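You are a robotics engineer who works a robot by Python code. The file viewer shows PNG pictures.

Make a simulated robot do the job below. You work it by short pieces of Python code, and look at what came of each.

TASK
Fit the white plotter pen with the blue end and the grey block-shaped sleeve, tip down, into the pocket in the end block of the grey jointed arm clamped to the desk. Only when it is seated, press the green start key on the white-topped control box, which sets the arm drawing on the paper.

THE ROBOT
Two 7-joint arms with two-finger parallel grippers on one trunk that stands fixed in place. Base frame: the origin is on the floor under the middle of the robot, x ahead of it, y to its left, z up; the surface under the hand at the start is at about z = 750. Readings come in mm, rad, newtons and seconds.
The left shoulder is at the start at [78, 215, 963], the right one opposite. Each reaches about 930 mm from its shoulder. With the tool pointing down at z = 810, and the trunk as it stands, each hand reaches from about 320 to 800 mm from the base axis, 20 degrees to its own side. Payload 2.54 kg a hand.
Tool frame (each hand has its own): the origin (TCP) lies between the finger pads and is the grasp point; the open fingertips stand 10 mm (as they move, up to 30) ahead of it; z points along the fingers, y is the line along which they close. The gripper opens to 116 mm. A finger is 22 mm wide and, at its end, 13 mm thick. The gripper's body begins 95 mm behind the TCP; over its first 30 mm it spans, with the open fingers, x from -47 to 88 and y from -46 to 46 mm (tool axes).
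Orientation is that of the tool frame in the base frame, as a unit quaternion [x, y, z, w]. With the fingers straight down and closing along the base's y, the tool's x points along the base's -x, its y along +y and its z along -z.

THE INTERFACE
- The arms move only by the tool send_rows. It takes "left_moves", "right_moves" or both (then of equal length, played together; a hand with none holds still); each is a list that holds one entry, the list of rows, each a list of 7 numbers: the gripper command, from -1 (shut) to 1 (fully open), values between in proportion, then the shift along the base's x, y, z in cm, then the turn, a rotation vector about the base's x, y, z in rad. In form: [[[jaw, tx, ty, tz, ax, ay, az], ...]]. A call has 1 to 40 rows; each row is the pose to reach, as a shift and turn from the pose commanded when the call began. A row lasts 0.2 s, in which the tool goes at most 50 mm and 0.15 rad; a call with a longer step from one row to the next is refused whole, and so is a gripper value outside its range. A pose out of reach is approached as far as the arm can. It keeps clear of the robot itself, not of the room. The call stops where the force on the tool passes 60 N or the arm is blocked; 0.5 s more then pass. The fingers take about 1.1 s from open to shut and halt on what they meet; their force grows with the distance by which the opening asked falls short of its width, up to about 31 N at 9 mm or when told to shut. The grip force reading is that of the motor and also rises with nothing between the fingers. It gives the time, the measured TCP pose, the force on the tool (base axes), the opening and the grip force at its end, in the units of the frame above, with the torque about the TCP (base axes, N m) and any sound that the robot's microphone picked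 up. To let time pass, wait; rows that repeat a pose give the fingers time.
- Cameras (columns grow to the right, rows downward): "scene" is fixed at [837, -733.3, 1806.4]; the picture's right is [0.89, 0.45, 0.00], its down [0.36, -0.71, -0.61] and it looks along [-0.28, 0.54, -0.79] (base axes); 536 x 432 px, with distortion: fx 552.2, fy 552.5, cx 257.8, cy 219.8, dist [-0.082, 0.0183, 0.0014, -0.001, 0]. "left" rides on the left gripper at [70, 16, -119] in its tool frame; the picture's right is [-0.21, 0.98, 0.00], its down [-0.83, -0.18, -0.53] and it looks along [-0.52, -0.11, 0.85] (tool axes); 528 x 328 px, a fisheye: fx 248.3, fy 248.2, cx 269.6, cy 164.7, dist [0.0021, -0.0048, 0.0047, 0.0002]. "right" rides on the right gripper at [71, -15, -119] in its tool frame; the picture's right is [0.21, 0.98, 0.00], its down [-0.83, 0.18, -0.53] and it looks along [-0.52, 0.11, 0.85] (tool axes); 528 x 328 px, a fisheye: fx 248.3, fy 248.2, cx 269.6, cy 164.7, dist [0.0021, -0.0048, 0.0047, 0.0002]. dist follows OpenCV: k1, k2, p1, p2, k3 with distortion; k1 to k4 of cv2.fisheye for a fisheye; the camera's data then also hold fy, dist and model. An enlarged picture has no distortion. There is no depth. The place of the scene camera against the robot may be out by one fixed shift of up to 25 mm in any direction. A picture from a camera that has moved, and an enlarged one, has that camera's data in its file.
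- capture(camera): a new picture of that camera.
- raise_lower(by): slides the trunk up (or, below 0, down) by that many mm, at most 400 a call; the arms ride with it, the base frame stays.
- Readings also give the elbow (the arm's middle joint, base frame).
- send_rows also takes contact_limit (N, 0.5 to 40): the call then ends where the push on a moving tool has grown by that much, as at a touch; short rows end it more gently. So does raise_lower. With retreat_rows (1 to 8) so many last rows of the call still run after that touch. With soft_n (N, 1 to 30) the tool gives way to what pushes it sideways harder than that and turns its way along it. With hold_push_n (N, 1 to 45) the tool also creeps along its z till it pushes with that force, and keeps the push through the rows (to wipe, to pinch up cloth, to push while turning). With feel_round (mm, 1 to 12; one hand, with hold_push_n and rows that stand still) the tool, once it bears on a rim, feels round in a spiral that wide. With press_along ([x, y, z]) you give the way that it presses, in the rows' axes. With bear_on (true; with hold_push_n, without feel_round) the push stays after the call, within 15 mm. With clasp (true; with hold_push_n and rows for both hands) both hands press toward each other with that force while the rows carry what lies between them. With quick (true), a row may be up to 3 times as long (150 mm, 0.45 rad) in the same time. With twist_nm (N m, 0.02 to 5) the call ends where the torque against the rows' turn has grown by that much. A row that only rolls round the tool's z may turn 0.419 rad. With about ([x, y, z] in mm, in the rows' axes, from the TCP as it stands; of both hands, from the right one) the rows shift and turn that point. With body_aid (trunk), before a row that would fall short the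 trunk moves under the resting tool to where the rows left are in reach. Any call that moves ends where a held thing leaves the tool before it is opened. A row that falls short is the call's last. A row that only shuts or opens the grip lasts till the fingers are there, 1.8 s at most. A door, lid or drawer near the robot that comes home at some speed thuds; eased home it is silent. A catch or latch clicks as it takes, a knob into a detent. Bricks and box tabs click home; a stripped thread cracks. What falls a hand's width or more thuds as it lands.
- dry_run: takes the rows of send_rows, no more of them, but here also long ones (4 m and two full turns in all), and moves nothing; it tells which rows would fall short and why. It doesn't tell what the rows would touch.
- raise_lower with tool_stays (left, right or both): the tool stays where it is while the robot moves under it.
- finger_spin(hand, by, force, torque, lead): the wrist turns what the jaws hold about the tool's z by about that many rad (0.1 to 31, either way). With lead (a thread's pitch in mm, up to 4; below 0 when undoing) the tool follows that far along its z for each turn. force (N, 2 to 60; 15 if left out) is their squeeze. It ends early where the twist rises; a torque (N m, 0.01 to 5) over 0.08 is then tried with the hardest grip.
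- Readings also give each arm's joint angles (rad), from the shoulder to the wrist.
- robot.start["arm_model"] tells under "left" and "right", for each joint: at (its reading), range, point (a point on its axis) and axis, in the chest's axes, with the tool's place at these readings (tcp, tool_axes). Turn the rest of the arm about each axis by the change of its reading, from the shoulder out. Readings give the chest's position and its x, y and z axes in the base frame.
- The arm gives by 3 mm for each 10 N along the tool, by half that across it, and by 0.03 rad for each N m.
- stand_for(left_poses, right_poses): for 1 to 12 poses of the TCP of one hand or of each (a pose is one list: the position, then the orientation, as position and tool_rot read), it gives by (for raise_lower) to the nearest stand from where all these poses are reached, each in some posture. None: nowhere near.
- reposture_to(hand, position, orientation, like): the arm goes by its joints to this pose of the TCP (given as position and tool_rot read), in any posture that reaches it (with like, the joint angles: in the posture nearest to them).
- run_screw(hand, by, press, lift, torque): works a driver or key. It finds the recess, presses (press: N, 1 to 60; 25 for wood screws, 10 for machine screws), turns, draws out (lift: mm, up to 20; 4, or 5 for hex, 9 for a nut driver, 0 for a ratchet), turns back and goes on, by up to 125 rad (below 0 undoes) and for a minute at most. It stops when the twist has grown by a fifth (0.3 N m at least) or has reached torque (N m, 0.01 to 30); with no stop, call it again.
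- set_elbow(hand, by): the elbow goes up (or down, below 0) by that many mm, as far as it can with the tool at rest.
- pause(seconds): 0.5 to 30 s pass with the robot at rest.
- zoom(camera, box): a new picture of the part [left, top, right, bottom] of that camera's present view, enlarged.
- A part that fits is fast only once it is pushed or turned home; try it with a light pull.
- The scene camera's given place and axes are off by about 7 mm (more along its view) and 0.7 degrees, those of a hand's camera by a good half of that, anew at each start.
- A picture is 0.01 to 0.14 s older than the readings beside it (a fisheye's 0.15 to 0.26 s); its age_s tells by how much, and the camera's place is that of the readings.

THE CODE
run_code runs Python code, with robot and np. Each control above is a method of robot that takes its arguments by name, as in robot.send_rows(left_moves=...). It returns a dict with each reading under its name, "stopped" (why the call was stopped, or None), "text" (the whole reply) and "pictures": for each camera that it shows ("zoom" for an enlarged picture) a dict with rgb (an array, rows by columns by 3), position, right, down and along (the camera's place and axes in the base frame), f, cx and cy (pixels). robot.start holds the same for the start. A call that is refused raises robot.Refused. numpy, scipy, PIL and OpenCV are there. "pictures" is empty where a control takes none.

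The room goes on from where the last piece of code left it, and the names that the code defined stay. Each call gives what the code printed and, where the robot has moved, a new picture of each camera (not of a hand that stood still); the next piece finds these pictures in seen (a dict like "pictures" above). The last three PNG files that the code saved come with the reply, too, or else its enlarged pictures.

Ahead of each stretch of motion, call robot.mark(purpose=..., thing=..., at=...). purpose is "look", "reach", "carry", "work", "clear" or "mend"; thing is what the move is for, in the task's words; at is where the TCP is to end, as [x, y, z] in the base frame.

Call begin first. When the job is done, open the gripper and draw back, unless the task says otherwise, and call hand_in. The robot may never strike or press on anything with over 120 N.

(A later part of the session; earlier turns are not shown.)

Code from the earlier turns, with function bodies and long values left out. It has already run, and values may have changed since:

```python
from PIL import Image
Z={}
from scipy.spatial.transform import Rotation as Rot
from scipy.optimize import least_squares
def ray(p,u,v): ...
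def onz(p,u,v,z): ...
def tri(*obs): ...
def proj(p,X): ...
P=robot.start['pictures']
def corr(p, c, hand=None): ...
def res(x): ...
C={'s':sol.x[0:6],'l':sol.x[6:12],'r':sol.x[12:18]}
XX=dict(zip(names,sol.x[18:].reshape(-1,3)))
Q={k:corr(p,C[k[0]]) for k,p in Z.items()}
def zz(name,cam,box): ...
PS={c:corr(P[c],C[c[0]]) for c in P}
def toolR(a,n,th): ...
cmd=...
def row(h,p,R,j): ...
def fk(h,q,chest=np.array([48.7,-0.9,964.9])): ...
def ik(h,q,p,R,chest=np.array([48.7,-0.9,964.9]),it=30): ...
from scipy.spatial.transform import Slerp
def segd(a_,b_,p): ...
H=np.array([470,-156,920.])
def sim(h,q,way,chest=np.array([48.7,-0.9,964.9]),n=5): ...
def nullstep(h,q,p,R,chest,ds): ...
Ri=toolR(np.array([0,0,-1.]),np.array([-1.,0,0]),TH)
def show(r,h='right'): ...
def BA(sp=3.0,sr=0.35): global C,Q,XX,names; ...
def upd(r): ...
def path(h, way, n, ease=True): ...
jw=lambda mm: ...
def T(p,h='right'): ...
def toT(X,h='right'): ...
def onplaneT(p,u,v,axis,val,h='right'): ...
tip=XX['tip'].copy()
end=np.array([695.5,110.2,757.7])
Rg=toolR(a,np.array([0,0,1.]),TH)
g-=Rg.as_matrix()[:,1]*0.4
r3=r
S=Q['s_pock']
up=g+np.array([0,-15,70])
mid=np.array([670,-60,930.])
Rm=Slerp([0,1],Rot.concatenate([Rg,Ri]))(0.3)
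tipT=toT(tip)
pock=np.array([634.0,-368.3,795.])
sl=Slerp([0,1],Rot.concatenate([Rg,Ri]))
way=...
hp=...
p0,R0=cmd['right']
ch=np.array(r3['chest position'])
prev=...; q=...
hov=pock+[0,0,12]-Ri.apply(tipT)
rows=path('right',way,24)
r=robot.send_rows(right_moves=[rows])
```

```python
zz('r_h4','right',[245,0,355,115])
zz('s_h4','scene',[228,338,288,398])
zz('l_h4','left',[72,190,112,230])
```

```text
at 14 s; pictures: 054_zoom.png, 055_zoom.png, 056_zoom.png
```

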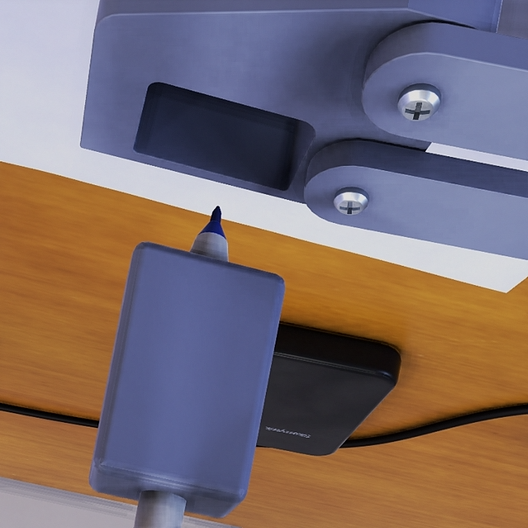

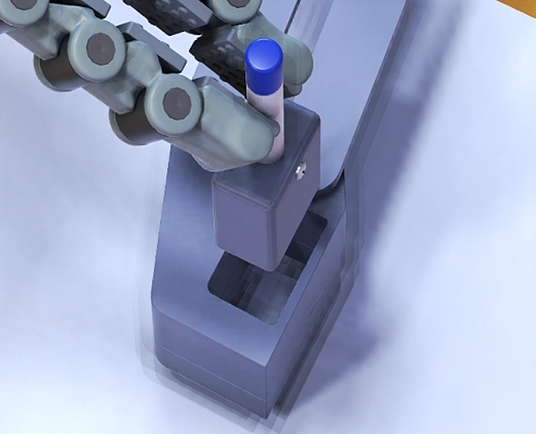

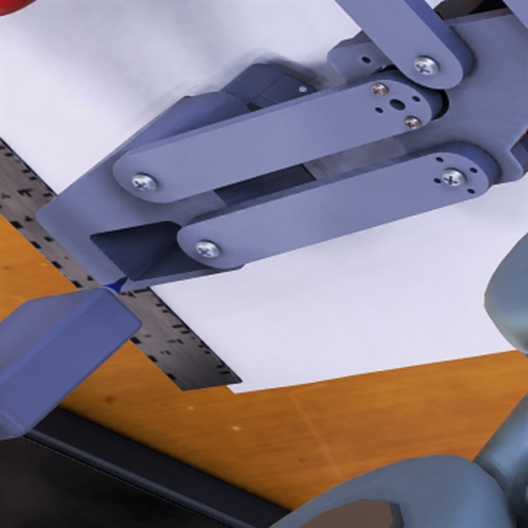

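```python
from scipy.ndimage import map_coordinates, gaussian_filter
from scipy.spatial import ConvexHull
from PIL import ImageDraw
def pj(p,X):
    M=np.array([p['right'],p['down'],p['along']]);c=(np.atleast_2d(X)-p['position'])@M.T
    return np.c_[p['cx']+p['f']*c[:,0]/c[:,2],p['cy']+p['f']*c[:,1]/c[:,2]]
def rim(pp,n=6):
    cx,cy,z,yaw,hx,hy,rr=pp;pts=[]
    for k,(sx,sy) in enumerate(((1,1),(-1,1),(-1,-1),(1,-1))):
        for t in np.linspace(0,np.pi/2,n): pts.append([sx*(hx-rr)+rr*np.cos(t+k*np.pi/2),sy*(hy-rr)+rr*np.sin(t+k*np.pi/2),0])
    return Rot.from_rotvec([0,0,np.radians(yaw)]).apply(pts)+[cx,cy,z]
ii=np.arange(300)+.5;ph=np.arccos(1-2*ii/300);tt=np.pi*(1+5**.5)*ii
SPH=np.c_[np.cos(tt)*np.sin(ph),np.sin(tt)*np.sin(ph),np.cos(ph)]
def sleeve(sp,dm):
    h=np.array(dm[:3])-dm[3]
    return Rot.from_rotvec(np.radians(sp[3:6])).apply(np.sign(SPH)*h+SPH*dm[3])+sp[:3]
def hull(uv): return uv[ConvexHull(uv).vertices]
def sdist(poly,pts):
    A_=poly;B_=np.roll(poly,-1,0);e=B_-A_;n=np.c_[e[:,1],-e[:,0]];n/=np.linalg.norm(n,axis=1)[:,None]+1e-12
    return np.max(((pts[:,None]-A_[None])*n[None]).sum(2),axis=1)
def snap(name,segs,w=4,n=6):
    im=gaussian_filter(Z[name]['rgb'].astype(float),(0.8,0.8,0));out=[]
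    for (u0,v0,u1,v1) in segs:
        d=np.array([u1-u0,v1-v0],float);nn=np.array([d[1],-d[0]])/np.linalg.norm(d);ss=np.arange(-w,w+.01,.25);cur=[]
        for t in np.linspace(0,1,n):
            c=np.array([u0,v0])+t*d;pr=0
            for o in (-2,-1,0,1,2):
                xy=c+o*d/np.linalg.norm(d)+ss[:,None]*nn
                pr=pr+np.array([map_coordinates(im[...,k],[xy[:,1],xy[:,0]],order=1,mode='nearest') for k in range(3)])
            gr=np.linalg.norm(np.gradient(pr,axis=1),axis=0);cur.append(c+ss[np.argmax(gr)]*nn)
        out+=cur
    return np.array(out)
EP={'s_pock':snap('s_pock',[(198,205,250,105),(279,93,343,120),(348,143,290,256),(202,230,266,265)]),
    'r_h4':snap('r_h4',[(165,84,298,119),(146,95,136,140),(145,155,275,189),(311,142,306,156)]),
    's_h4':snap('s_h4',[(210,282,221,259),(216,296,264,322),(324,231,280,315),(310,210,322,215)],w=3),
    'l_h4':snap('l_h4',[(100,234,160,223),(96,245,125,278),(140,281,195,270)],w=3)}
ES={'r_h4':snap('r_h4',[(131,260,92,465),(284,295,248,485),(150,243,188,252),(232,263,275,275),(100,492,135,500),(188,511,218,518)]),
    's_h4':snap('s_h4',[(213,188,215,240),(222,250,264,269),(280,262,316,192),(320,125,319,180),(294,98,315,110)],w=3),
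    'l_h4':snap('l_h4',[(35,298,90,290),(118,298,138,320),(130,340,30,428)],w=4)}
def overlay(name,polys,pts,fn,sc=2):
    im=Image.fromarray(Z[name]['rgb']);im=im.resize((im.width*sc,im.height*sc),Image.LANCZOS);d=ImageDraw.Draw(im)
    for pl,col in polys: d.line([tuple((x+.5)*sc-.5) for x in np.vstack([pl,pl[:1]])],fill=col,width=1)
    for x in pts: x=(np.array(x)+.5)*sc-.5;d.ellipse([x[0]-2,x[1]-2,x[0]+2,x[1]+2],fill='yellow')
    im.save(fn)
LM={'A':[('s_arm',217,179),('r_h4',419,110),('l_h4',143,183)],'B':[('s_arm',287,213),('r_h4',350,207),('l_h4',207,250)],
    'F':[('s_base',455,343),('l_h4',453,180),('r_base',112,508)],'E1':[('s_base',383,261),('l_h4',425,67),('r_base',172,436)],
    'K':[('s_pock',272,319),('r_h4',80,146)]}
def cams(x):
    q=dict(Q);q['r_h4']=corr(Q['r_h4'],x[0:6]);q['l_h4']=corr(Q['l_h4'],x[6:12]);return q
def res4(x):
    q=cams(x);pp=x[12:19];sp=x[19:25];dm=x[25:29];X=x[29:].reshape(-1,3);r=[]
    for k,e in EP.items(): r+=list(sdist(hull(pj(q[k],rim(pp))),e)/1.0)
    for k,e in ES.items(): r+=list(sdist(hull(pj(q[k],sleeve(sp,dm))),e)/1.0)
    for i,n in enumerate(LM):
        for k,u,v in LM[n]: r+=list((pj(q[k],X[i])[0]-[u,v])/1.0)
    r+=[(X[4][2]-pp[2])/0.2,(pp[6]-2.5)/0.5,(dm[3]-2)/0.3]
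    r+=list(x[0:3]/1.5)+list(x[3:6]/.3)+list(x[6:9]/1.5)+list(x[9:12]/.3)
    return np.array(r)
x0=np.r_[np.zeros(12),[634,-368.3,795,0,10.8,16.8,2.5],[634,-368,842,0,0,0],[9.5,15.5,22,2],XX['A'],XX['B'],XX['F'],XX['E1'],[647.5,-394.5,795]]
s4=least_squares(res4,x0,loss='soft_l1');x=s4.x
sd=np.sqrt(np.diag(np.linalg.inv(s4.jac.T@s4.jac)))
print('rms',np.sqrt(np.mean(s4.fun**2)));print('cam',x[:12]);print('pocket',x[12:19],sd[12:19]);print('sleeve',x[19:25],sd[19:25]);print('dims',x[25:29],sd[25:29]);print(x[29:].reshape(-1,3))
q4=cams(x)
for k in ('r_h4','s_h4','l_h4'):
    overlay(k,[(hull(pj(q4[k],rim(x[12:19]))),'red'),(hull(pj(q4[k],sleeve(x[19:25],x[25:29]))),'lime')],list(EP[k])+list(ES[k]),k+'_ov.png')
```

```text
rms 0.8545258398309096
cam [-1.02 -3.41  0.08 -1.38  0.08 -0.03 -0.62  1.57 -1.18  0.19  0.18  0.06]
pocket [ 634.01 -368.57  796.1     0.15   10.71   16.48    2.46] [0.11 0.21 0.57 0.26 0.04 0.05 0.49]
sleeve [ 633.87 -367.45  844.65    0.86   -0.37    1.01] [0.15 0.21 0.53 0.31 0.34 0.55]
dims [ 8.98 14.85 22.06  1.94] [0.12 0.09 0.14 0.28]
[[ 603.76 -340.98  803.02]
 [ 632.75 -341.33  803.24]
 [ 622.54 -246.33  803.13]
 [ 581.86 -227.24  802.86]
 [ 647.58 -395.17  796.09]]
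at 14 s; pictures: r_h4_ov.png, s_h4_ov.png, l_h4_ov.png
```

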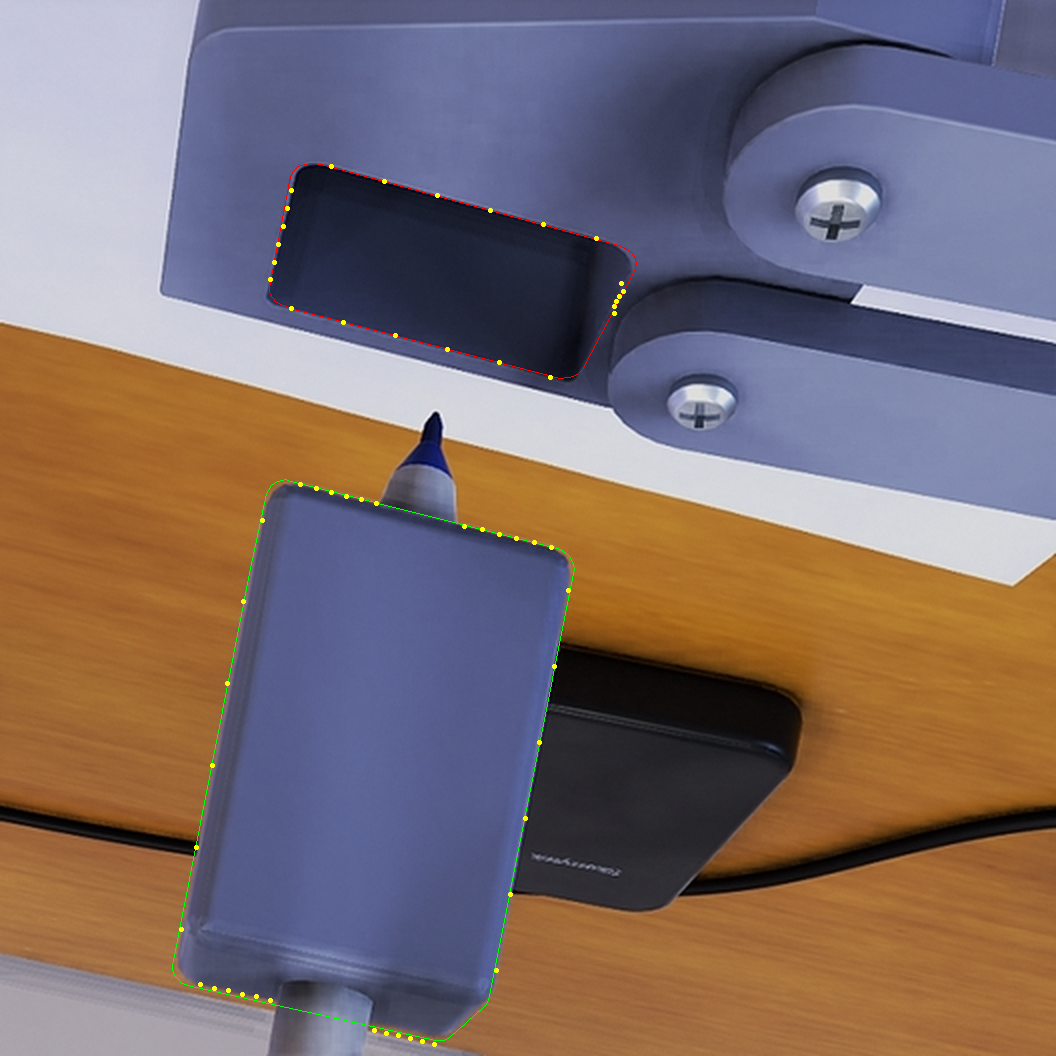

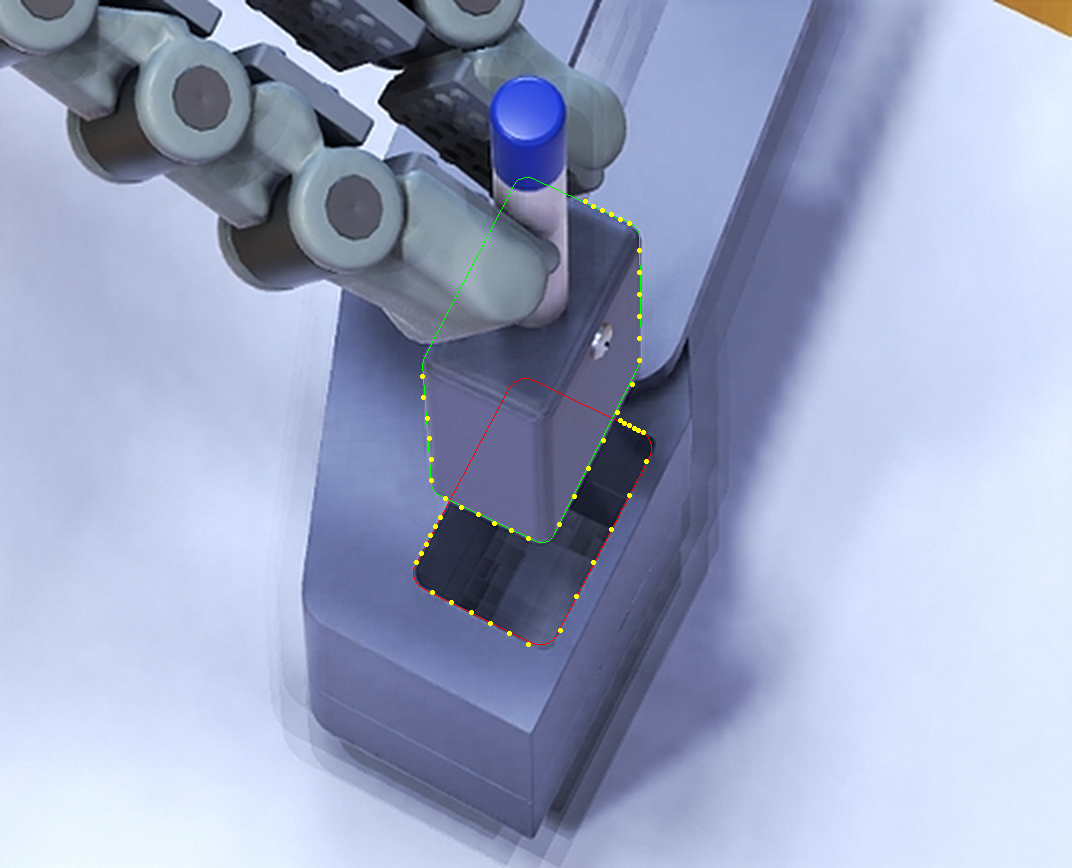

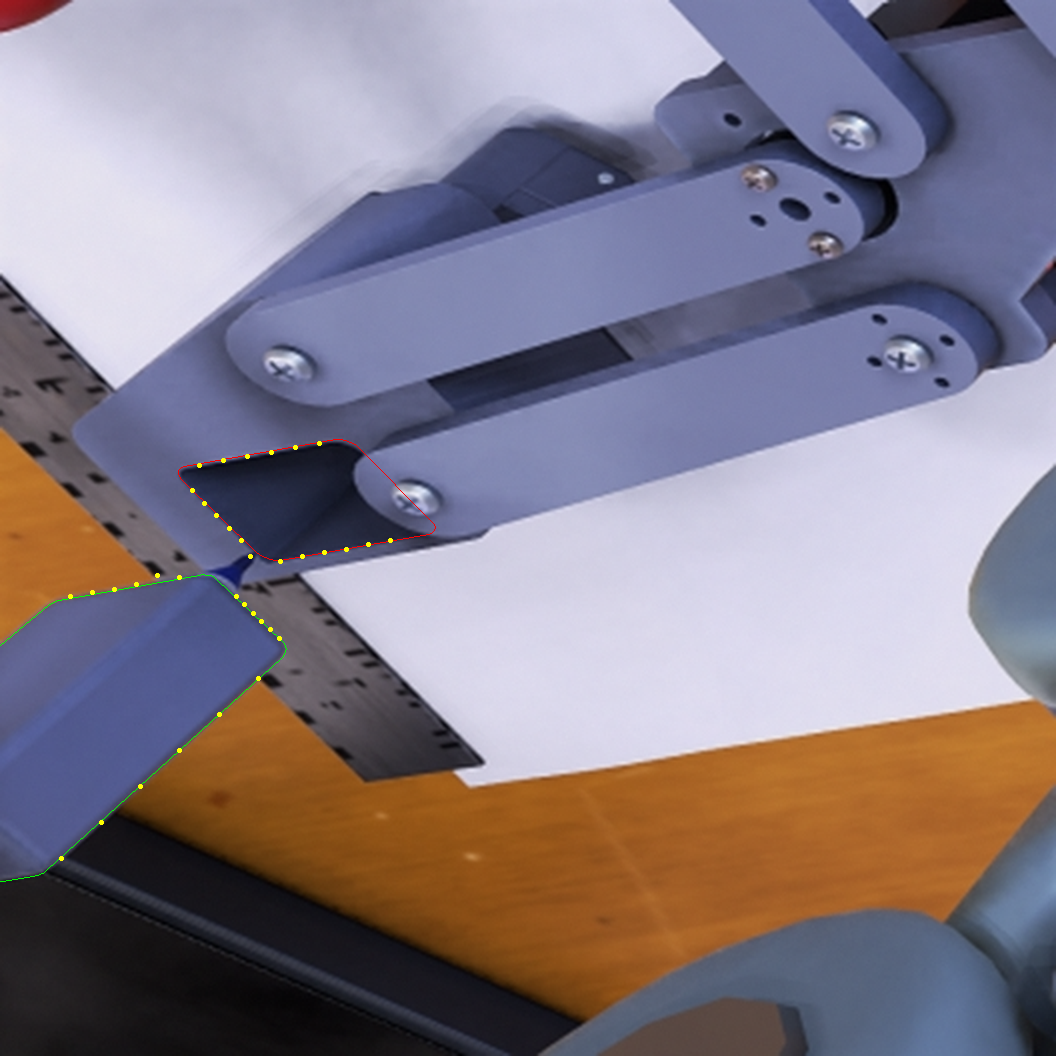

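```python
x4=x.copy()
sc=x4[19:22];Rs=Rot.from_rotvec(np.radians(x4[22:25]))
bot=sc+Rs.apply([0,0,-22.06])
dR=Rot.from_rotvec(np.radians([-0.6,0.2,-0.6]))
p0,R0=cmd['right']
tgt_bot=np.array([634.0,-368.5,796.1+3])
p1=tgt_bot-dR.apply(bot-p0)
print(bot,p1-p0)
rows=[]
for s,sl_ in ((0.25,0.5),(0.55,1),(0.82,1),(1,1)):
    p=p0+(p1-p0)*[sl_,sl_,s]
    rows.append(row('right',p,Rot.from_rotvec(dR.as_rotvec()*sl_)*R0,-1))
robot.mark(purpose='carry',thing='white plotter pen',at=[float(p1[0]),float(p1[1]),float(p1[2]-35)])
r=robot.send_rows(right_moves=[rows],contact_limit=3);show(r);upd(r);r5=r
zz('r_h5','right',[245,0,355,115])
zz('s_h5','scene',[228,338,288,398])
zz('l_h5','left',[72,190,112,230])
```

```text
[ 634.01 -367.11  822.59] [  0.27  -0.31 -23.4 ]
stopped None t 15.5
  position [610.6, -367.5, 878.3]
  tool_rot [0.002, 0.876, -0.007, 0.483]
  wrist_force [0.7, -1.1, 0.0]
  ft_torque [-0.05, -0.03, 0.0]
  opening 9.2
  gripper_force 31.0
  joint angles [2.059, 1.436, -2.215, 2.133, -2.513, 0.752, -1.979]
  elbow [139.4, -559.4, 1059.1]
  chest [48.5, -0.4, 1043.1]
at 16 s; pictures: scene, right, 058_zoom.png, 059_zoom.png, 060_zoom.png
```

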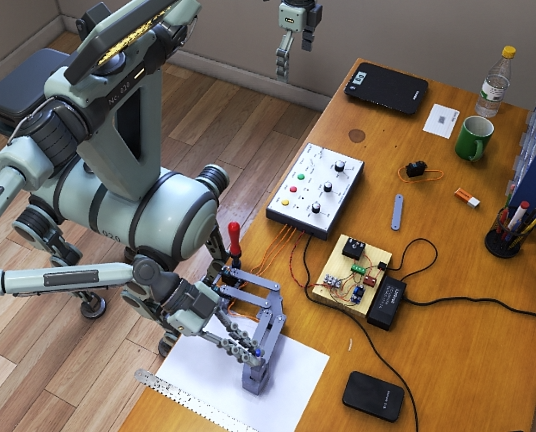

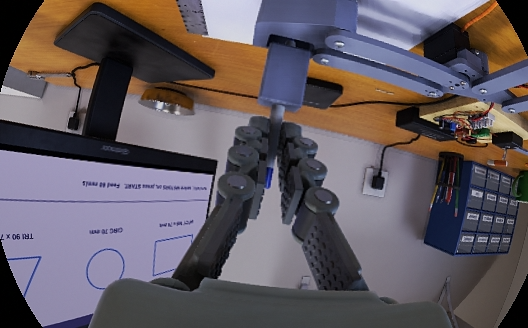

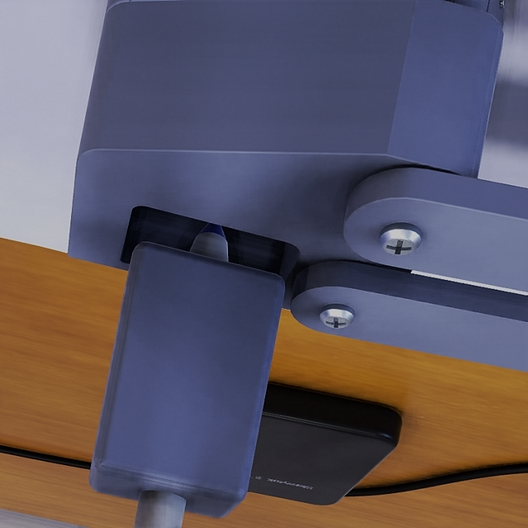

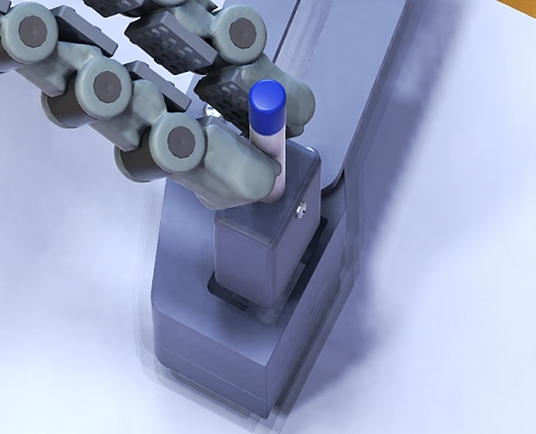

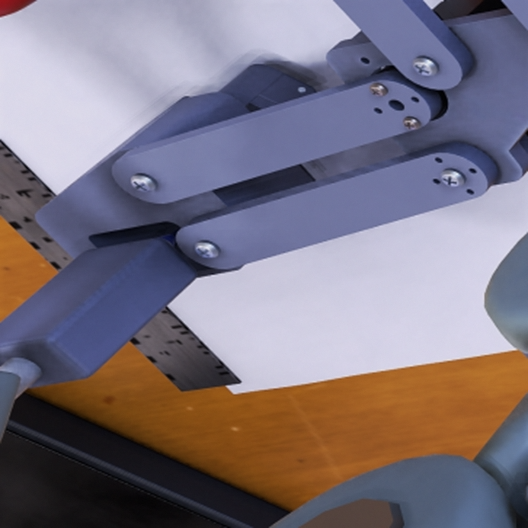

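```python
EP5={'r_h5':snap('r_h5',[(145,207,285,242),(130,216,122,255)],w=3),
     'l_h5':snap('l_h5',[(100,234,160,224)],w=3)}
ES5={'r_h5':ES['r_h4'],
     's_h5':snap('s_h5',[(215,220,215,275),(224,287,264,306),(282,296,318,228),(321,165,320,215)],w=3),
     'l_h5':snap('l_h5',[(80,256,5,322),(190,280,92,370),(105,247,155,237)],w=4)}
X4=x4[29:].reshape(-1,3)
LM5=[(0,'r_h5',400,246),(1,'r_h5',336,322),(0,'l_h5',142,183),(1,'l_h5',206,250),(2,'l_h5',452,180),(3,'l_h5',425,67),(4,'r_h5',68,256)]
def cams5(x):
    q=dict(Q);q['r_h5']=corr(Q['r_h5'],x[0:6]);q['l_h5']=corr(Q['l_h5'],x[6:12]);return q
def res5(x):
    q=cams5(x);r=[]
    for k,e in EP5.items(): r+=list(sdist(hull(pj(q[k],rim(x4[12:19]))),e))
    for k,e in ES5.items(): r+=list(sdist(hull(pj(q[k],sleeve(x[12:18],x4[25:29]))),e))
    for i,k,u,v in LM5: r+=list(pj(q[k],X4[i])[0]-[u,v])
    d=x[:12]-x4[:12]
    r+=list(d[0:3]/1.5)+list(d[3:6]/.3)+list(d[6:9]/1.)+list(d[9:12]/.2)
    return np.array(r)
s5=least_squares(res5,np.r_[x4[:12],634,-368.5,821,0,0,0],loss='soft_l1');x5=s5.x
print(np.sqrt(np.mean(s5.fun**2)),x5[:12]);print(x5[12:],np.sqrt(np.diag(np.linalg.inv(s5.jac.T@s5.jac)))[12:])
bot5=x5[12:15]+Rot.from_rotvec(np.radians(x5[15:18])).apply([0,0,-22.06]);print('bottom',bot5,'pocket',x4[12:16])
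q5=cams5(x5)
k='s_h5';overlay(k,[(hull(pj(q5[k],rim(x4[12:19]))),'red'),(hull(pj(q5[k],sleeve(x5[12:18],x4[25:29]))),'lime')],list(ES5[k]),k+'_ov.png')
```

```text
0.8405928772622477 [-2.07 -2.09 -1.06 -1.24  0.12  0.06 -0.74  1.81 -1.13  0.19  0.19  0.11]
[ 634.57 -368.55  822.14   -0.      0.13   -0.17] [0.1  0.12 0.09 0.3  0.31 0.33]
bottom [ 634.52 -368.55  800.08] pocket [ 634.01 -368.57  796.1     0.15]
at 16 s; pictures: s_h5_ov.png
```

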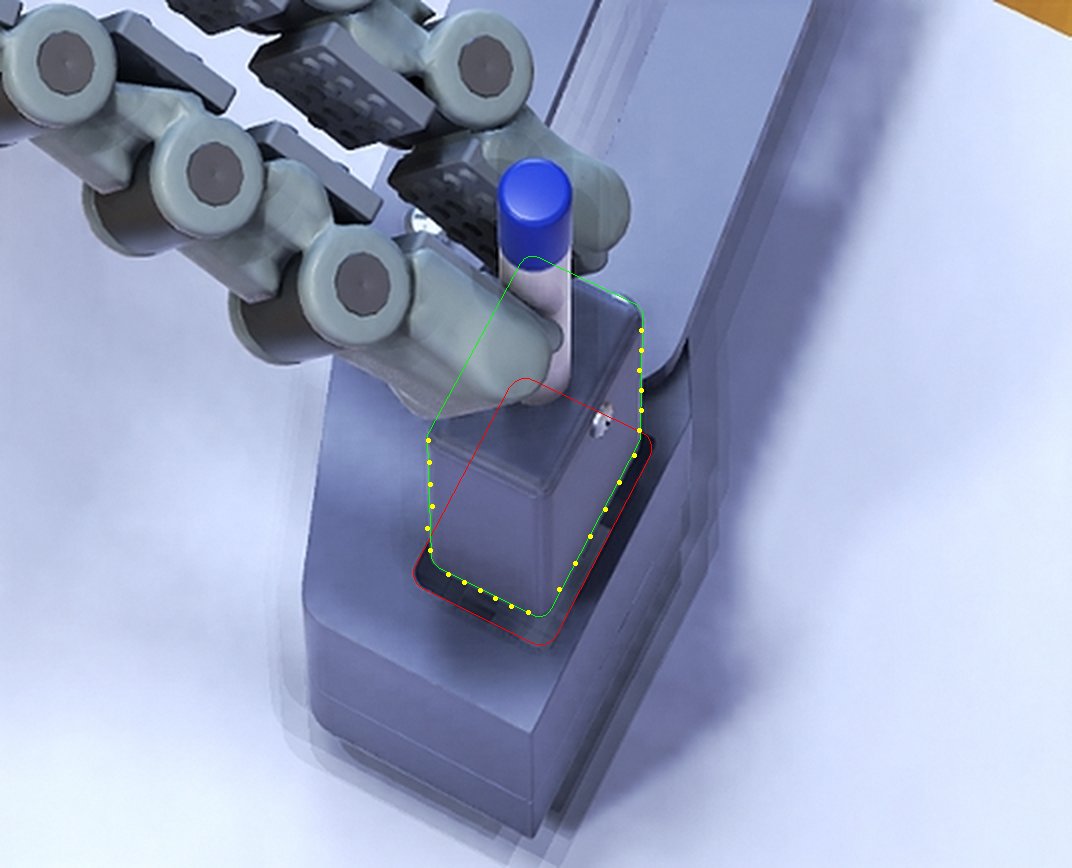

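```python
ds=[2,4,6,8.5,12,16,20,23.5,26,28]+list(np.arange(29.2,42,1.2))
rows=[[-1,-0.05,0,-d/10,0,0,0] for d in ds]
r=robot.send_rows(right_moves=[rows],contact_limit=4);print(r['text']);upd(r);r6=r
zz('r_h6','right',[235,15,355,135])
zz('s_h6','scene',[228,338,288,398])
zz('l_h6','left',[72,190,112,230])
```

```text
time_s: 20.1
left_position: [434.2, 208.0, 1071.5]
left_tool_rot: [0.0, 1.0, 0.0, 0.0]
left_wrist_force: [0.4, -0.2, 0.0]
left_ft_torque: [0.03, 0.04, 0.01]
left_opening: 115.8
left_gripper_force: 0.0
left_joint angles: [-0.442, 2.356, 0.937, 1.855, -0.81, 1.642, -2.297]
left_elbow: [196.7, 449.3, 1267.1]
right_position: [610.0, -368.8, 842.8]
right_tool_rot: [0.002, 0.876, -0.007, 0.483]
right_wrist_force: [-0.8, -0.1, 0.8]
right_ft_torque: [-0.03, -0.01, 0.04]
right_opening: 9.2
right_gripper_force: 30.8
right_joint angles: [1.962, 1.424, -2.215, 2.119, -2.646, 0.712, -1.873]
right_elbow: [147.4, -559.3, 1051.8]
right joints allow a turn about the tool's z of: [4.887, -1.222]
trunk travel left (down, up): [-276.0, 14.0]
chest position: [48.2, 1.2, 1039.9]
chest axes: [[1.0, 0.0, 0.0], [0.0, 1.0, 0.0], [0.0, 0.0, 1.0]]
stopped in row 20 (right hand): the force on the tool changed by as much as was asked; the commanded pose now lies on the row's line, as far along as the tool got
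at 20 s; pictures: scene, right, 063_zoom.png, 064_zoom.png, 065_zoom.png
```

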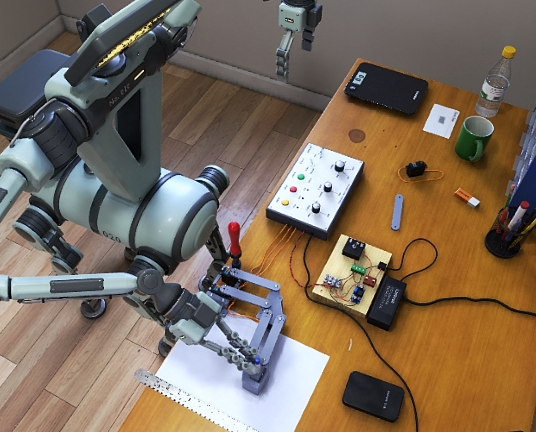

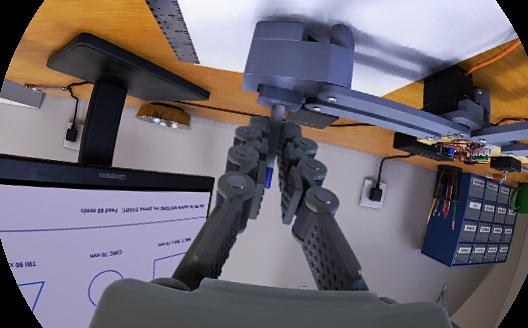

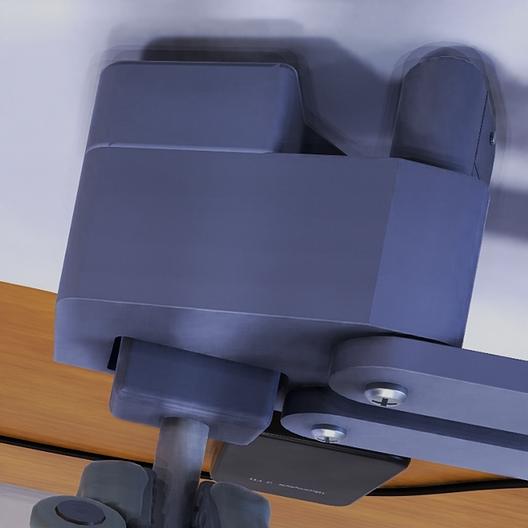

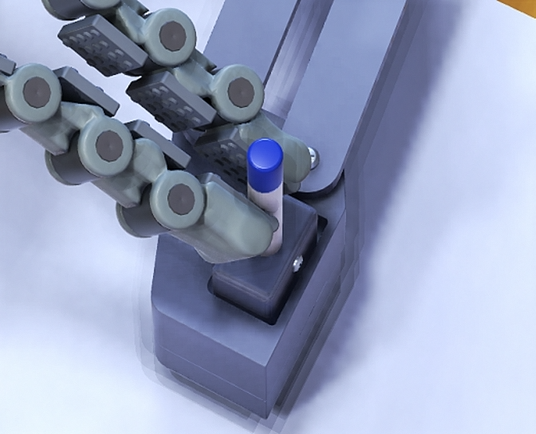

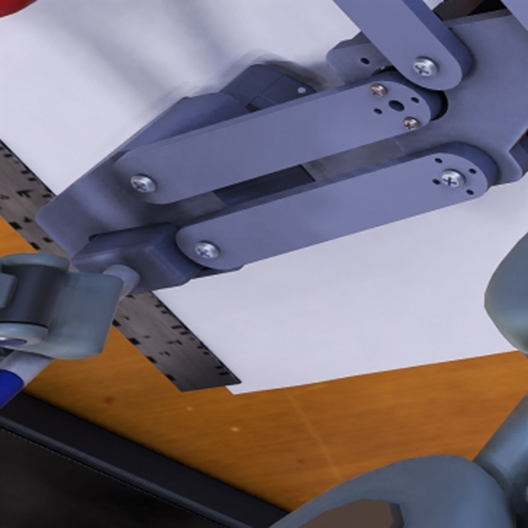

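```python
tp,e=tri((q4['r_h4'],217.5,206),(q4['l_h4'],127,277));print('tip',tp,e,'below sleeve centre',x4[21]-tp[2])
zz('s_pap','scene',[305,335,350,380])
print('paper corner',tri((q4['r_h4'],507,292),(PS['scene'] if False else corr(P['scene'],C['s']),329.3,356.8)))
print('paper corner2',tri((q4['r_h4'],507,292),(Q['r_arm'],439,422)))
# pen's top end in the fixed scene camera, before and now
def zat(p,u,v,xy):
    o,d=ray(p,u,v);t=np.dot(np.array(xy)-o[:2],d[:2])/np.dot(d[:2],d[:2]);return o+d*t
print('end',zat(Q['s_h4'],264,54,[633.7,-368.3]),zat(Q['s_h5'],267,95,[634.6,-368.5]),zat(Q['s_h6'],265,154,[634,-368.6]))
print('set screw',zat(Q['s_h4'],301,171,[643,-367.6]),zat(Q['s_h5'],301,210,[643.6,-368.5]),zat(Q['s_h6'],298,263,[643,-368.6]))
print('inner corner',zat(Q['s_pock'],261,90,[624,-352.8]),zat(Q['s_pock'],262,165,[624.6,-353.4]),zat(Q['s_pock'],263,180,[624.6,-353.4]))
print('outer corner',zat(Q['s_pock'],272,319,[647.6,-395.2]),zat(Q['s_pock'],272,393,[647.6,-395.2]))
im=Image.fromarray(Z['s_pock']['rgb']).crop((170,70,380,290)).resize((840,880),Image.LANCZOS)
arr=(np.clip(np.array(im)/255.*2.2,0,1)**0.8*255).astype(np.uint8);Image.fromarray(arr).save('pock_bright.png')
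Image.fromarray(Z['s_pap']['rgb']).save('pap.png')
zz('r_mon','right',[0,160,215,300]);Image.fromarray(Z['r_mon']['rgb'][::-1,::-1]).save('mon.png')
```

```text
tip [ 634.23 -367.04  808.39] [0.3, 0.3] below sleeve centre 36.26203196851611
paper corner (array([ 740.94, -254.12,  750.98]), [0.4, 0.4])
paper corner2 (array([ 741.34, -252.81,  749.96]), [0.9, 0.9])
end [ 633.86 -368.22  924.62] [ 634.69 -368.45  901.61] [ 634.   -368.6   864.41]
set screw [ 643.69 -367.26  861.09] [ 644.22 -368.19  837.95] [ 643.5  -368.35  800.8 ]
inner corner [ 623.66 -352.98  795.72] [ 624.01 -353.72  757.25] [ 624.15 -353.64  748.87]
outer corner [ 647.78 -395.11  797.01] [ 647.61 -395.2   754.26]
at 20 s; pictures: pock_bright.png, pap.png, mon.png
```

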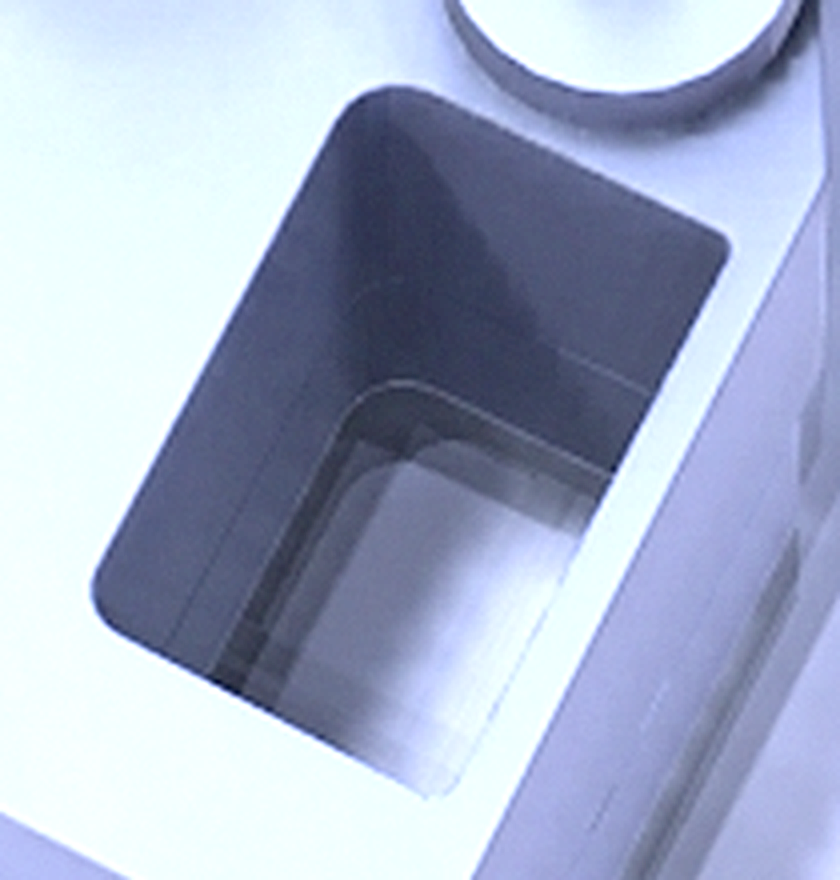

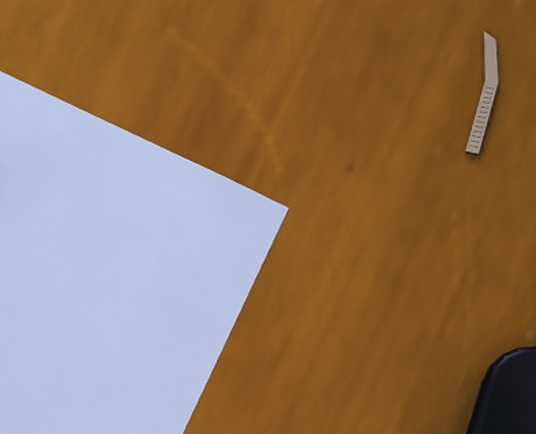

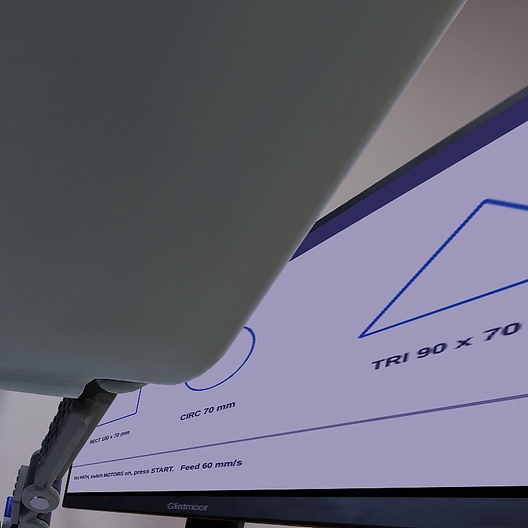

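```python
p0,R0=cmd['right']
back=p0+np.array([-70,0,135.])
rows=[[jw(34),0,0,0,0,0,0]]
for d,j in (([-8,0,6],38),([-24,0,22],48),([-42,0,50],62),([-56,0,85],76),([-66,0,117],88),([-70,0,135],95)):
    rows.append([jw(j)]+list(np.array(d)/10)+[0,0,0])
print(robot.dry_run(right_moves=[rows])['text'])
robot.mark(purpose='clear',thing='white plotter pen',at=[float(v) for v in back])
r=robot.send_rows(right_moves=[rows]);show(r);upd(r);print(r['text'].splitlines()[-1])
zz('s_h7','scene',[228,338,288,398])
zz('l_h7','left',[72,190,112,230])
zz('l_box7','left',[195,85,305,165])
```

```text
every row is in reach
stopped None t 22.4
  position [540.1, -368.1, 977.9]
  tool_rot [0.002, 0.876, -0.006, 0.483]
  wrist_force [0.4, 0.0, 0.2]
  ft_torque [0.02, 0.0, -0.03]
  opening 94.4
  gripper_force 0.0
  joint angles [2.157, 1.644, -1.906, 2.325, -2.131, 1.035, -2.306]
  elbow [73.9, -566.3, 1032.4]
  chest [48.2, 1.2, 1039.9]
chest axes: [[1.0, 0.0, -0.0001], [0.0, 1.0, 0.0], [0.0001, 0.0, 1.0]]
at 22 s; pictures: scene, right, 071_zoom.png, 072_zoom.png, 073_zoom.png
```

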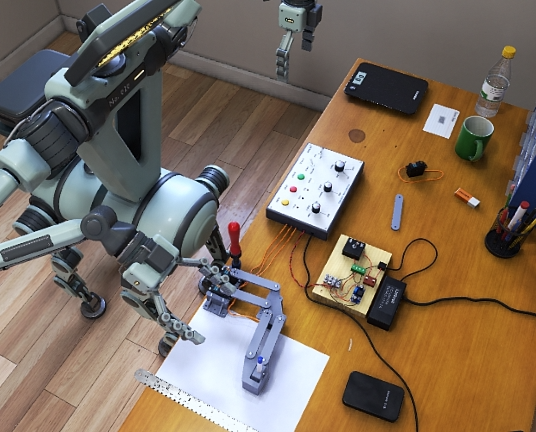

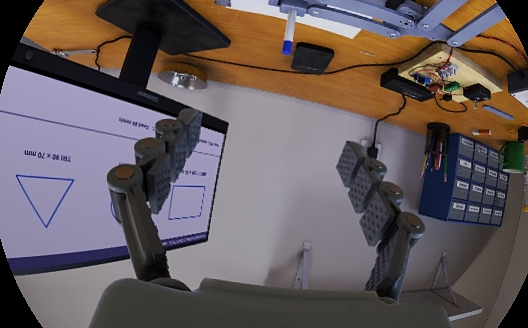

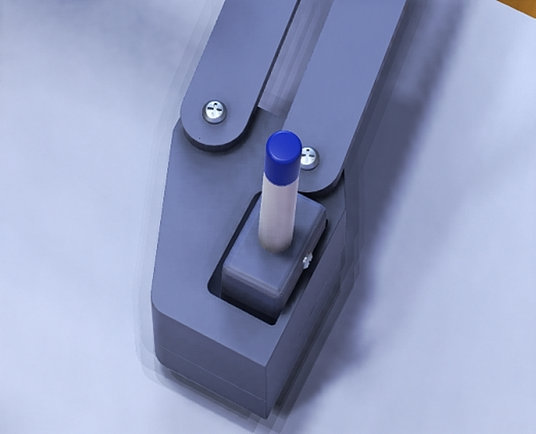

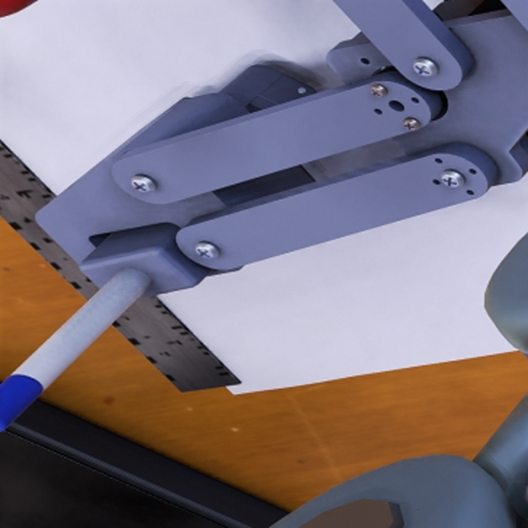

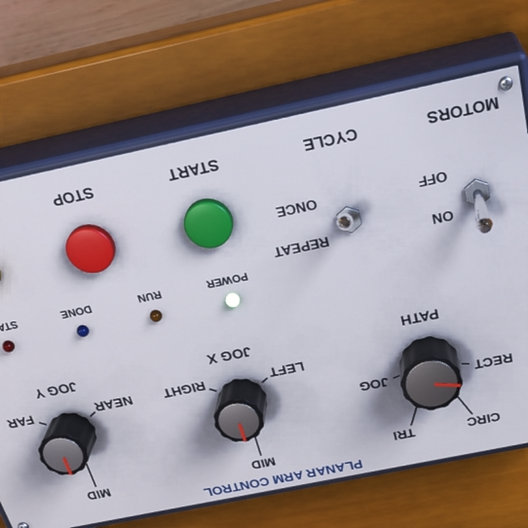

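```python
zz('l_h7b','left',[62,198,102,238])
zz('r_h7','right',[255,0,325,70])
lq=corr(Q['l_h7'],x5[6:12]);rq=corr(Q['r_h7'],x5[0:6])
print('barrel foot',tri((Q['s_h7'],275.5,241),(lq,137,281)))
print('band',tri((Q['s_h7'],281.5,172),(lq,22,390)))
lq6=corr(Q['l_h6'],x5[6:12])
print('before: barrel foot',zat(lq6,125,278,[634,-368.6]), 'sleeve top expected',x4[21]+22.06-60.2)
Rl=Rot.from_quat([0,1,0,0]);key=XX['green'].copy();print(key,proj(Q['l_box7'],key))
above=key+[0,0,31+18]
rowsL=path('left',[(above+[-8,8,70],Rl,-0.9,1.0),(above,Rl,-1)],9)
print(np.array(rowsL));print(robot.dry_run(left_moves=[rowsL+[row('left',key+[0,0,22],Rl,-1)]])['text'])
```

```text
barrel foot (array([ 636.72, -367.38,  806.31]), [0.4, 0.4])
band (array([ 637.42, -365.58,  849.98]), [0.2, 0.2])
before: barrel foot [ 634.42 -368.41  807.58] sleeve top expected 806.5077867254721
[495.6  137.13 789.95] [209.23 224.84]
[[  0.81   0.52  -0.62  -1.59   0.     0.     0.  ]
 [  0.55   1.26  -1.48  -3.83   0.     0.     0.  ]
 [  0.23   2.16  -2.54  -6.59   0.     0.     0.  ]
 [ -0.13   3.18  -3.74  -9.68   0.     0.     0.  ]
 [ -0.51   4.23  -4.98 -12.9    0.     0.     0.  ]
 [ -0.87   5.24  -6.18 -15.99   0.     0.     0.  ]
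 [ -0.94   5.65  -6.59 -19.02   0.     0.     0.  ]
 [ -0.97   5.93  -6.88 -21.49   0.     0.     0.  ]
 [ -1.     6.13  -7.08 -23.25   0.     0.     0.  ]]
every row is in reach
at 22 s; pictures: scene, 075_zoom.png, 076_zoom.png
```

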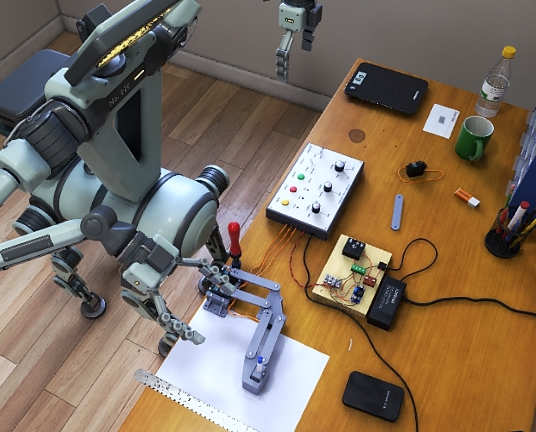

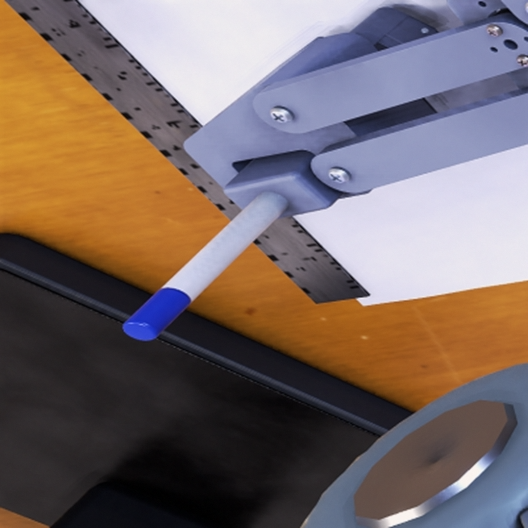

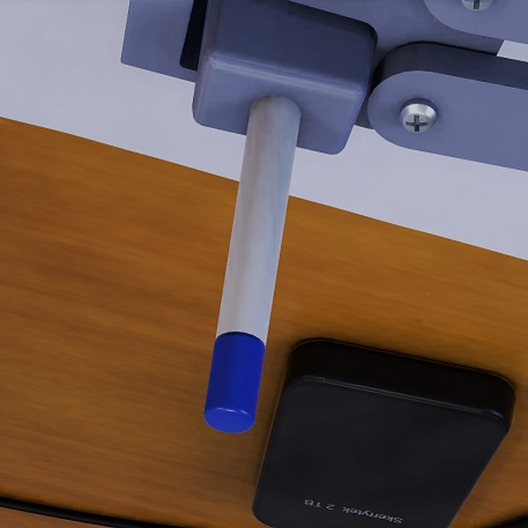

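```python
robot.mark(purpose='reach',thing='green start key',at=[float(v) for v in above])
r=robot.send_rows(left_moves=[rowsL]);show(r,'left');upd(r)
zz('l_k8','left',[215,70,325,180])
zz('s_k8','scene',[265,145,325,205])
print(proj(Q['l_k8'],key),proj(Q['l_k8'],T([0,0,31],'left')),proj(Q['l_k8'],T([11,0,31],'left')))
print(proj(Q['s_k8'],key),proj(Q['s_k8'],T([0,0,31],'left')))
```

```text
stopped None t 24.8
  position [493.8, 137.4, 839.4]
  tool_rot [0.0, 1.0, 0.0, 0.0]
  wrist_force [-0.5, 0.2, -0.6]
  ft_torque [0.02, 0.04, -0.01]
  opening 0.0
  gripper_force 26.1
  joint angles [-0.932, 2.536, 0.88, 1.934, -1.155, 1.15, -2.086]
  elbow [322.5, 401.6, 1202.4]
  chest [48.2, 1.2, 1039.9]
[247.41 313.75] [244.38 356.35] [227.14 288.55]
[309.19 227.5 ] [307.81 189.4 ]
at 25 s; pictures: scene, left, 080_zoom.png, 081_zoom.png
```

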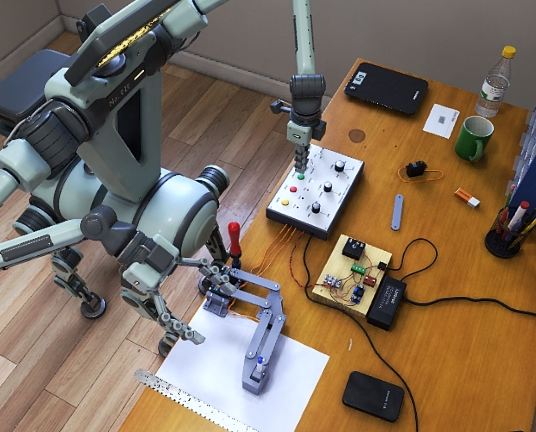

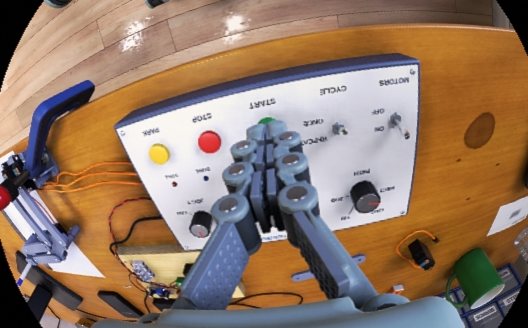

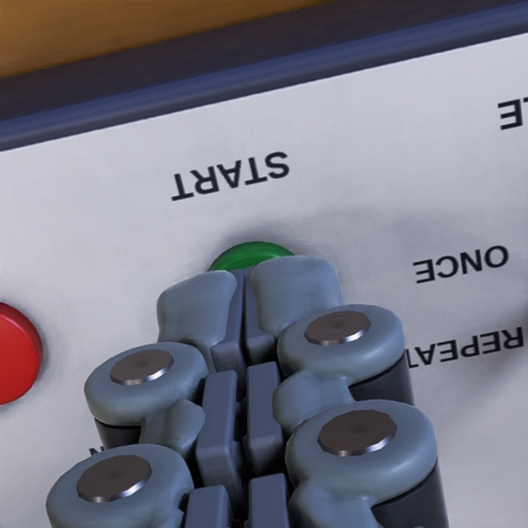

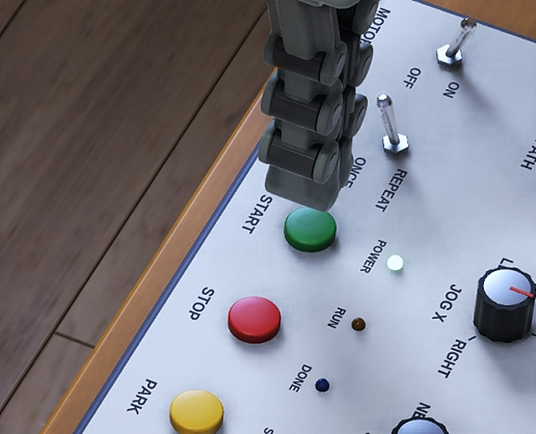

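```python
ds=[5,10,14,16.5]+list(np.arange(18,29,1.2))
rows=[[-1,0.12*min(1,d/10),0,-d/10,0,0,0] for d in ds]
rows+=[[-1,0.12,0,(-ds[-1]+u)/10,0,0,0] for u in (12,32)]
robot.mark(purpose='work',thing='green start key',at=[float(key[0]),float(key[1]),float(key[2]+29)])
r=robot.send_rows(left_moves=[rows],contact_limit=8,retreat_rows=2);print(r['text']);upd(r)
zz('s_k9','scene',[265,145,325,205])
zz('s_p9','scene',[195,300,335,432])
```

```text
time_s: 28.2
left_position: [498.7, 137.7, 850.5]
left_tool_rot: [0.0, 1.0, -0.001, 0.001]
left_wrist_force: [0.7, 0.1, -0.4]
left_ft_torque: [0.0, 0.07, -0.02]
left_opening: 0.0
left_gripper_force: 26.1
left_joint angles: [-0.911, 2.538, 0.883, 1.918, -1.129, 1.168, -2.105]
left_elbow: [320.1, 400.7, 1210.7]
right_position: [540.8, -368.0, 977.6]
right_tool_rot: [0.002, 0.876, -0.006, 0.483]
right_wrist_force: [0.2, -0.3, -0.4]
right_ft_torque: [-0.01, 0.01, 0.01]
right_opening: 94.4
right_gripper_force: 0.1
right_joint angles: [2.157, 1.644, -1.904, 2.325, -2.129, 1.035, -2.306]
right_elbow: [73.9, -566.3, 1032.4]
left joints allow a turn about the tool's z of: [0.873, -5.061]
a touch in row 10; it went on from row 15
trunk travel left (down, up): [-276.0, 14.0]
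chest position: [48.3, 1.2, 1039.9]
chest axes: [[1.0, 0.0, -0.0001], [0.0, 1.0, 0.0], [0.0001, 0.0, 1.0]]
heard: click
at 30 s; pictures: scene, left, 084_zoom.png, 085_zoom.png
```

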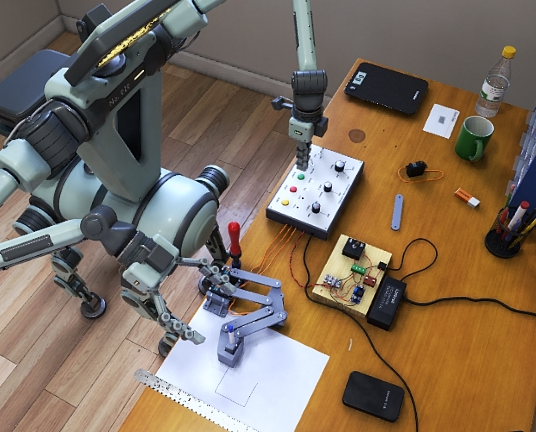

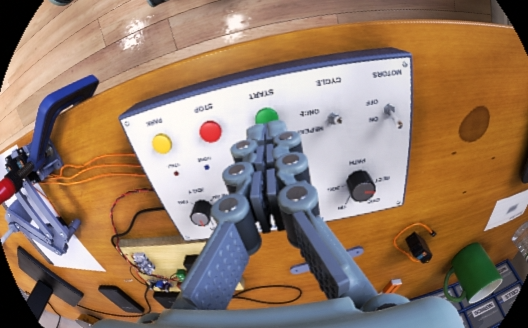

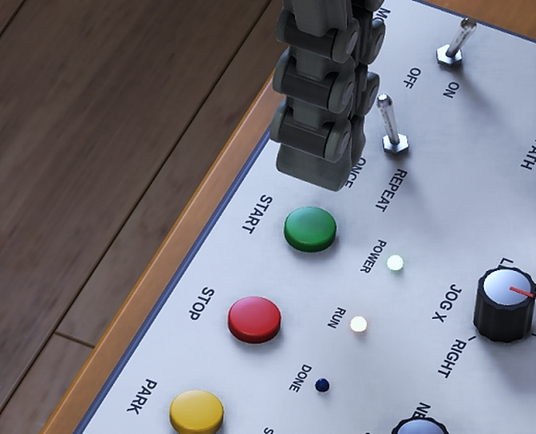

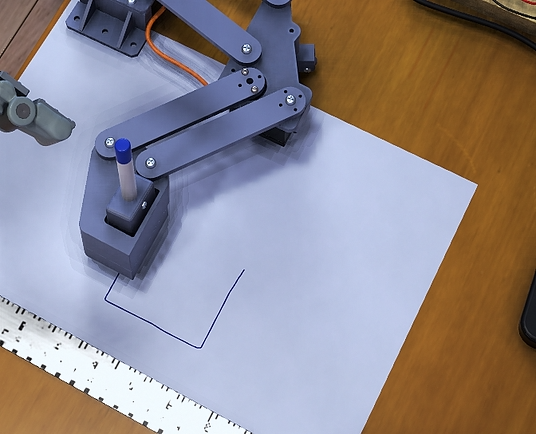

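```python
rows=[[j]+list(np.array(d)/10)+[0,0,0] for d,j in (([-2,2,22],-1),([-8,8,55],-0.6),([-16,16,90],-0.1),([-24,24,120],0.4),([-29,29,140],0.8),([-30,30,148],1))]
robot.mark(purpose='clear',thing='green start key',at=[float(v) for v in cmd['left'][0]+[-30,30,148]])
r=robot.send_rows(left_moves=[rows]);show(r,'left');upd(r)
r=robot.pause(seconds=4);print(r['text'].splitlines()[-2:])
zz('s_k10','scene',[260,135,375,245])
zz('s_p10','scene',[195,300,335,432])
```

```text
stopped None t 32.4
  position [466.9, 165.9, 1000.0]
  tool_rot [0.001, 1.0, -0.001, 0.001]
  wrist_force [-0.8, 0.2, 1.3]
  ft_torque [0.02, 0.02, 0.02]
  opening 116.1
  gripper_force 0.1
  joint angles [-0.649, 2.426, 0.993, 1.888, -0.92, 1.482, -2.199]
  elbow [251.2, 432.8, 1252.4]
  chest [48.2, 1.1, 1040.3]
['chest position: [48.2, 1.2, 1040.3]', 'chest axes: [[1.0, 0.0, 0.0], [0.0, 1.0, 0.0], [0.0, 0.0, 1.0]]']
at 36 s; pictures: scene, left, 089_zoom.png, 090_zoom.png
```

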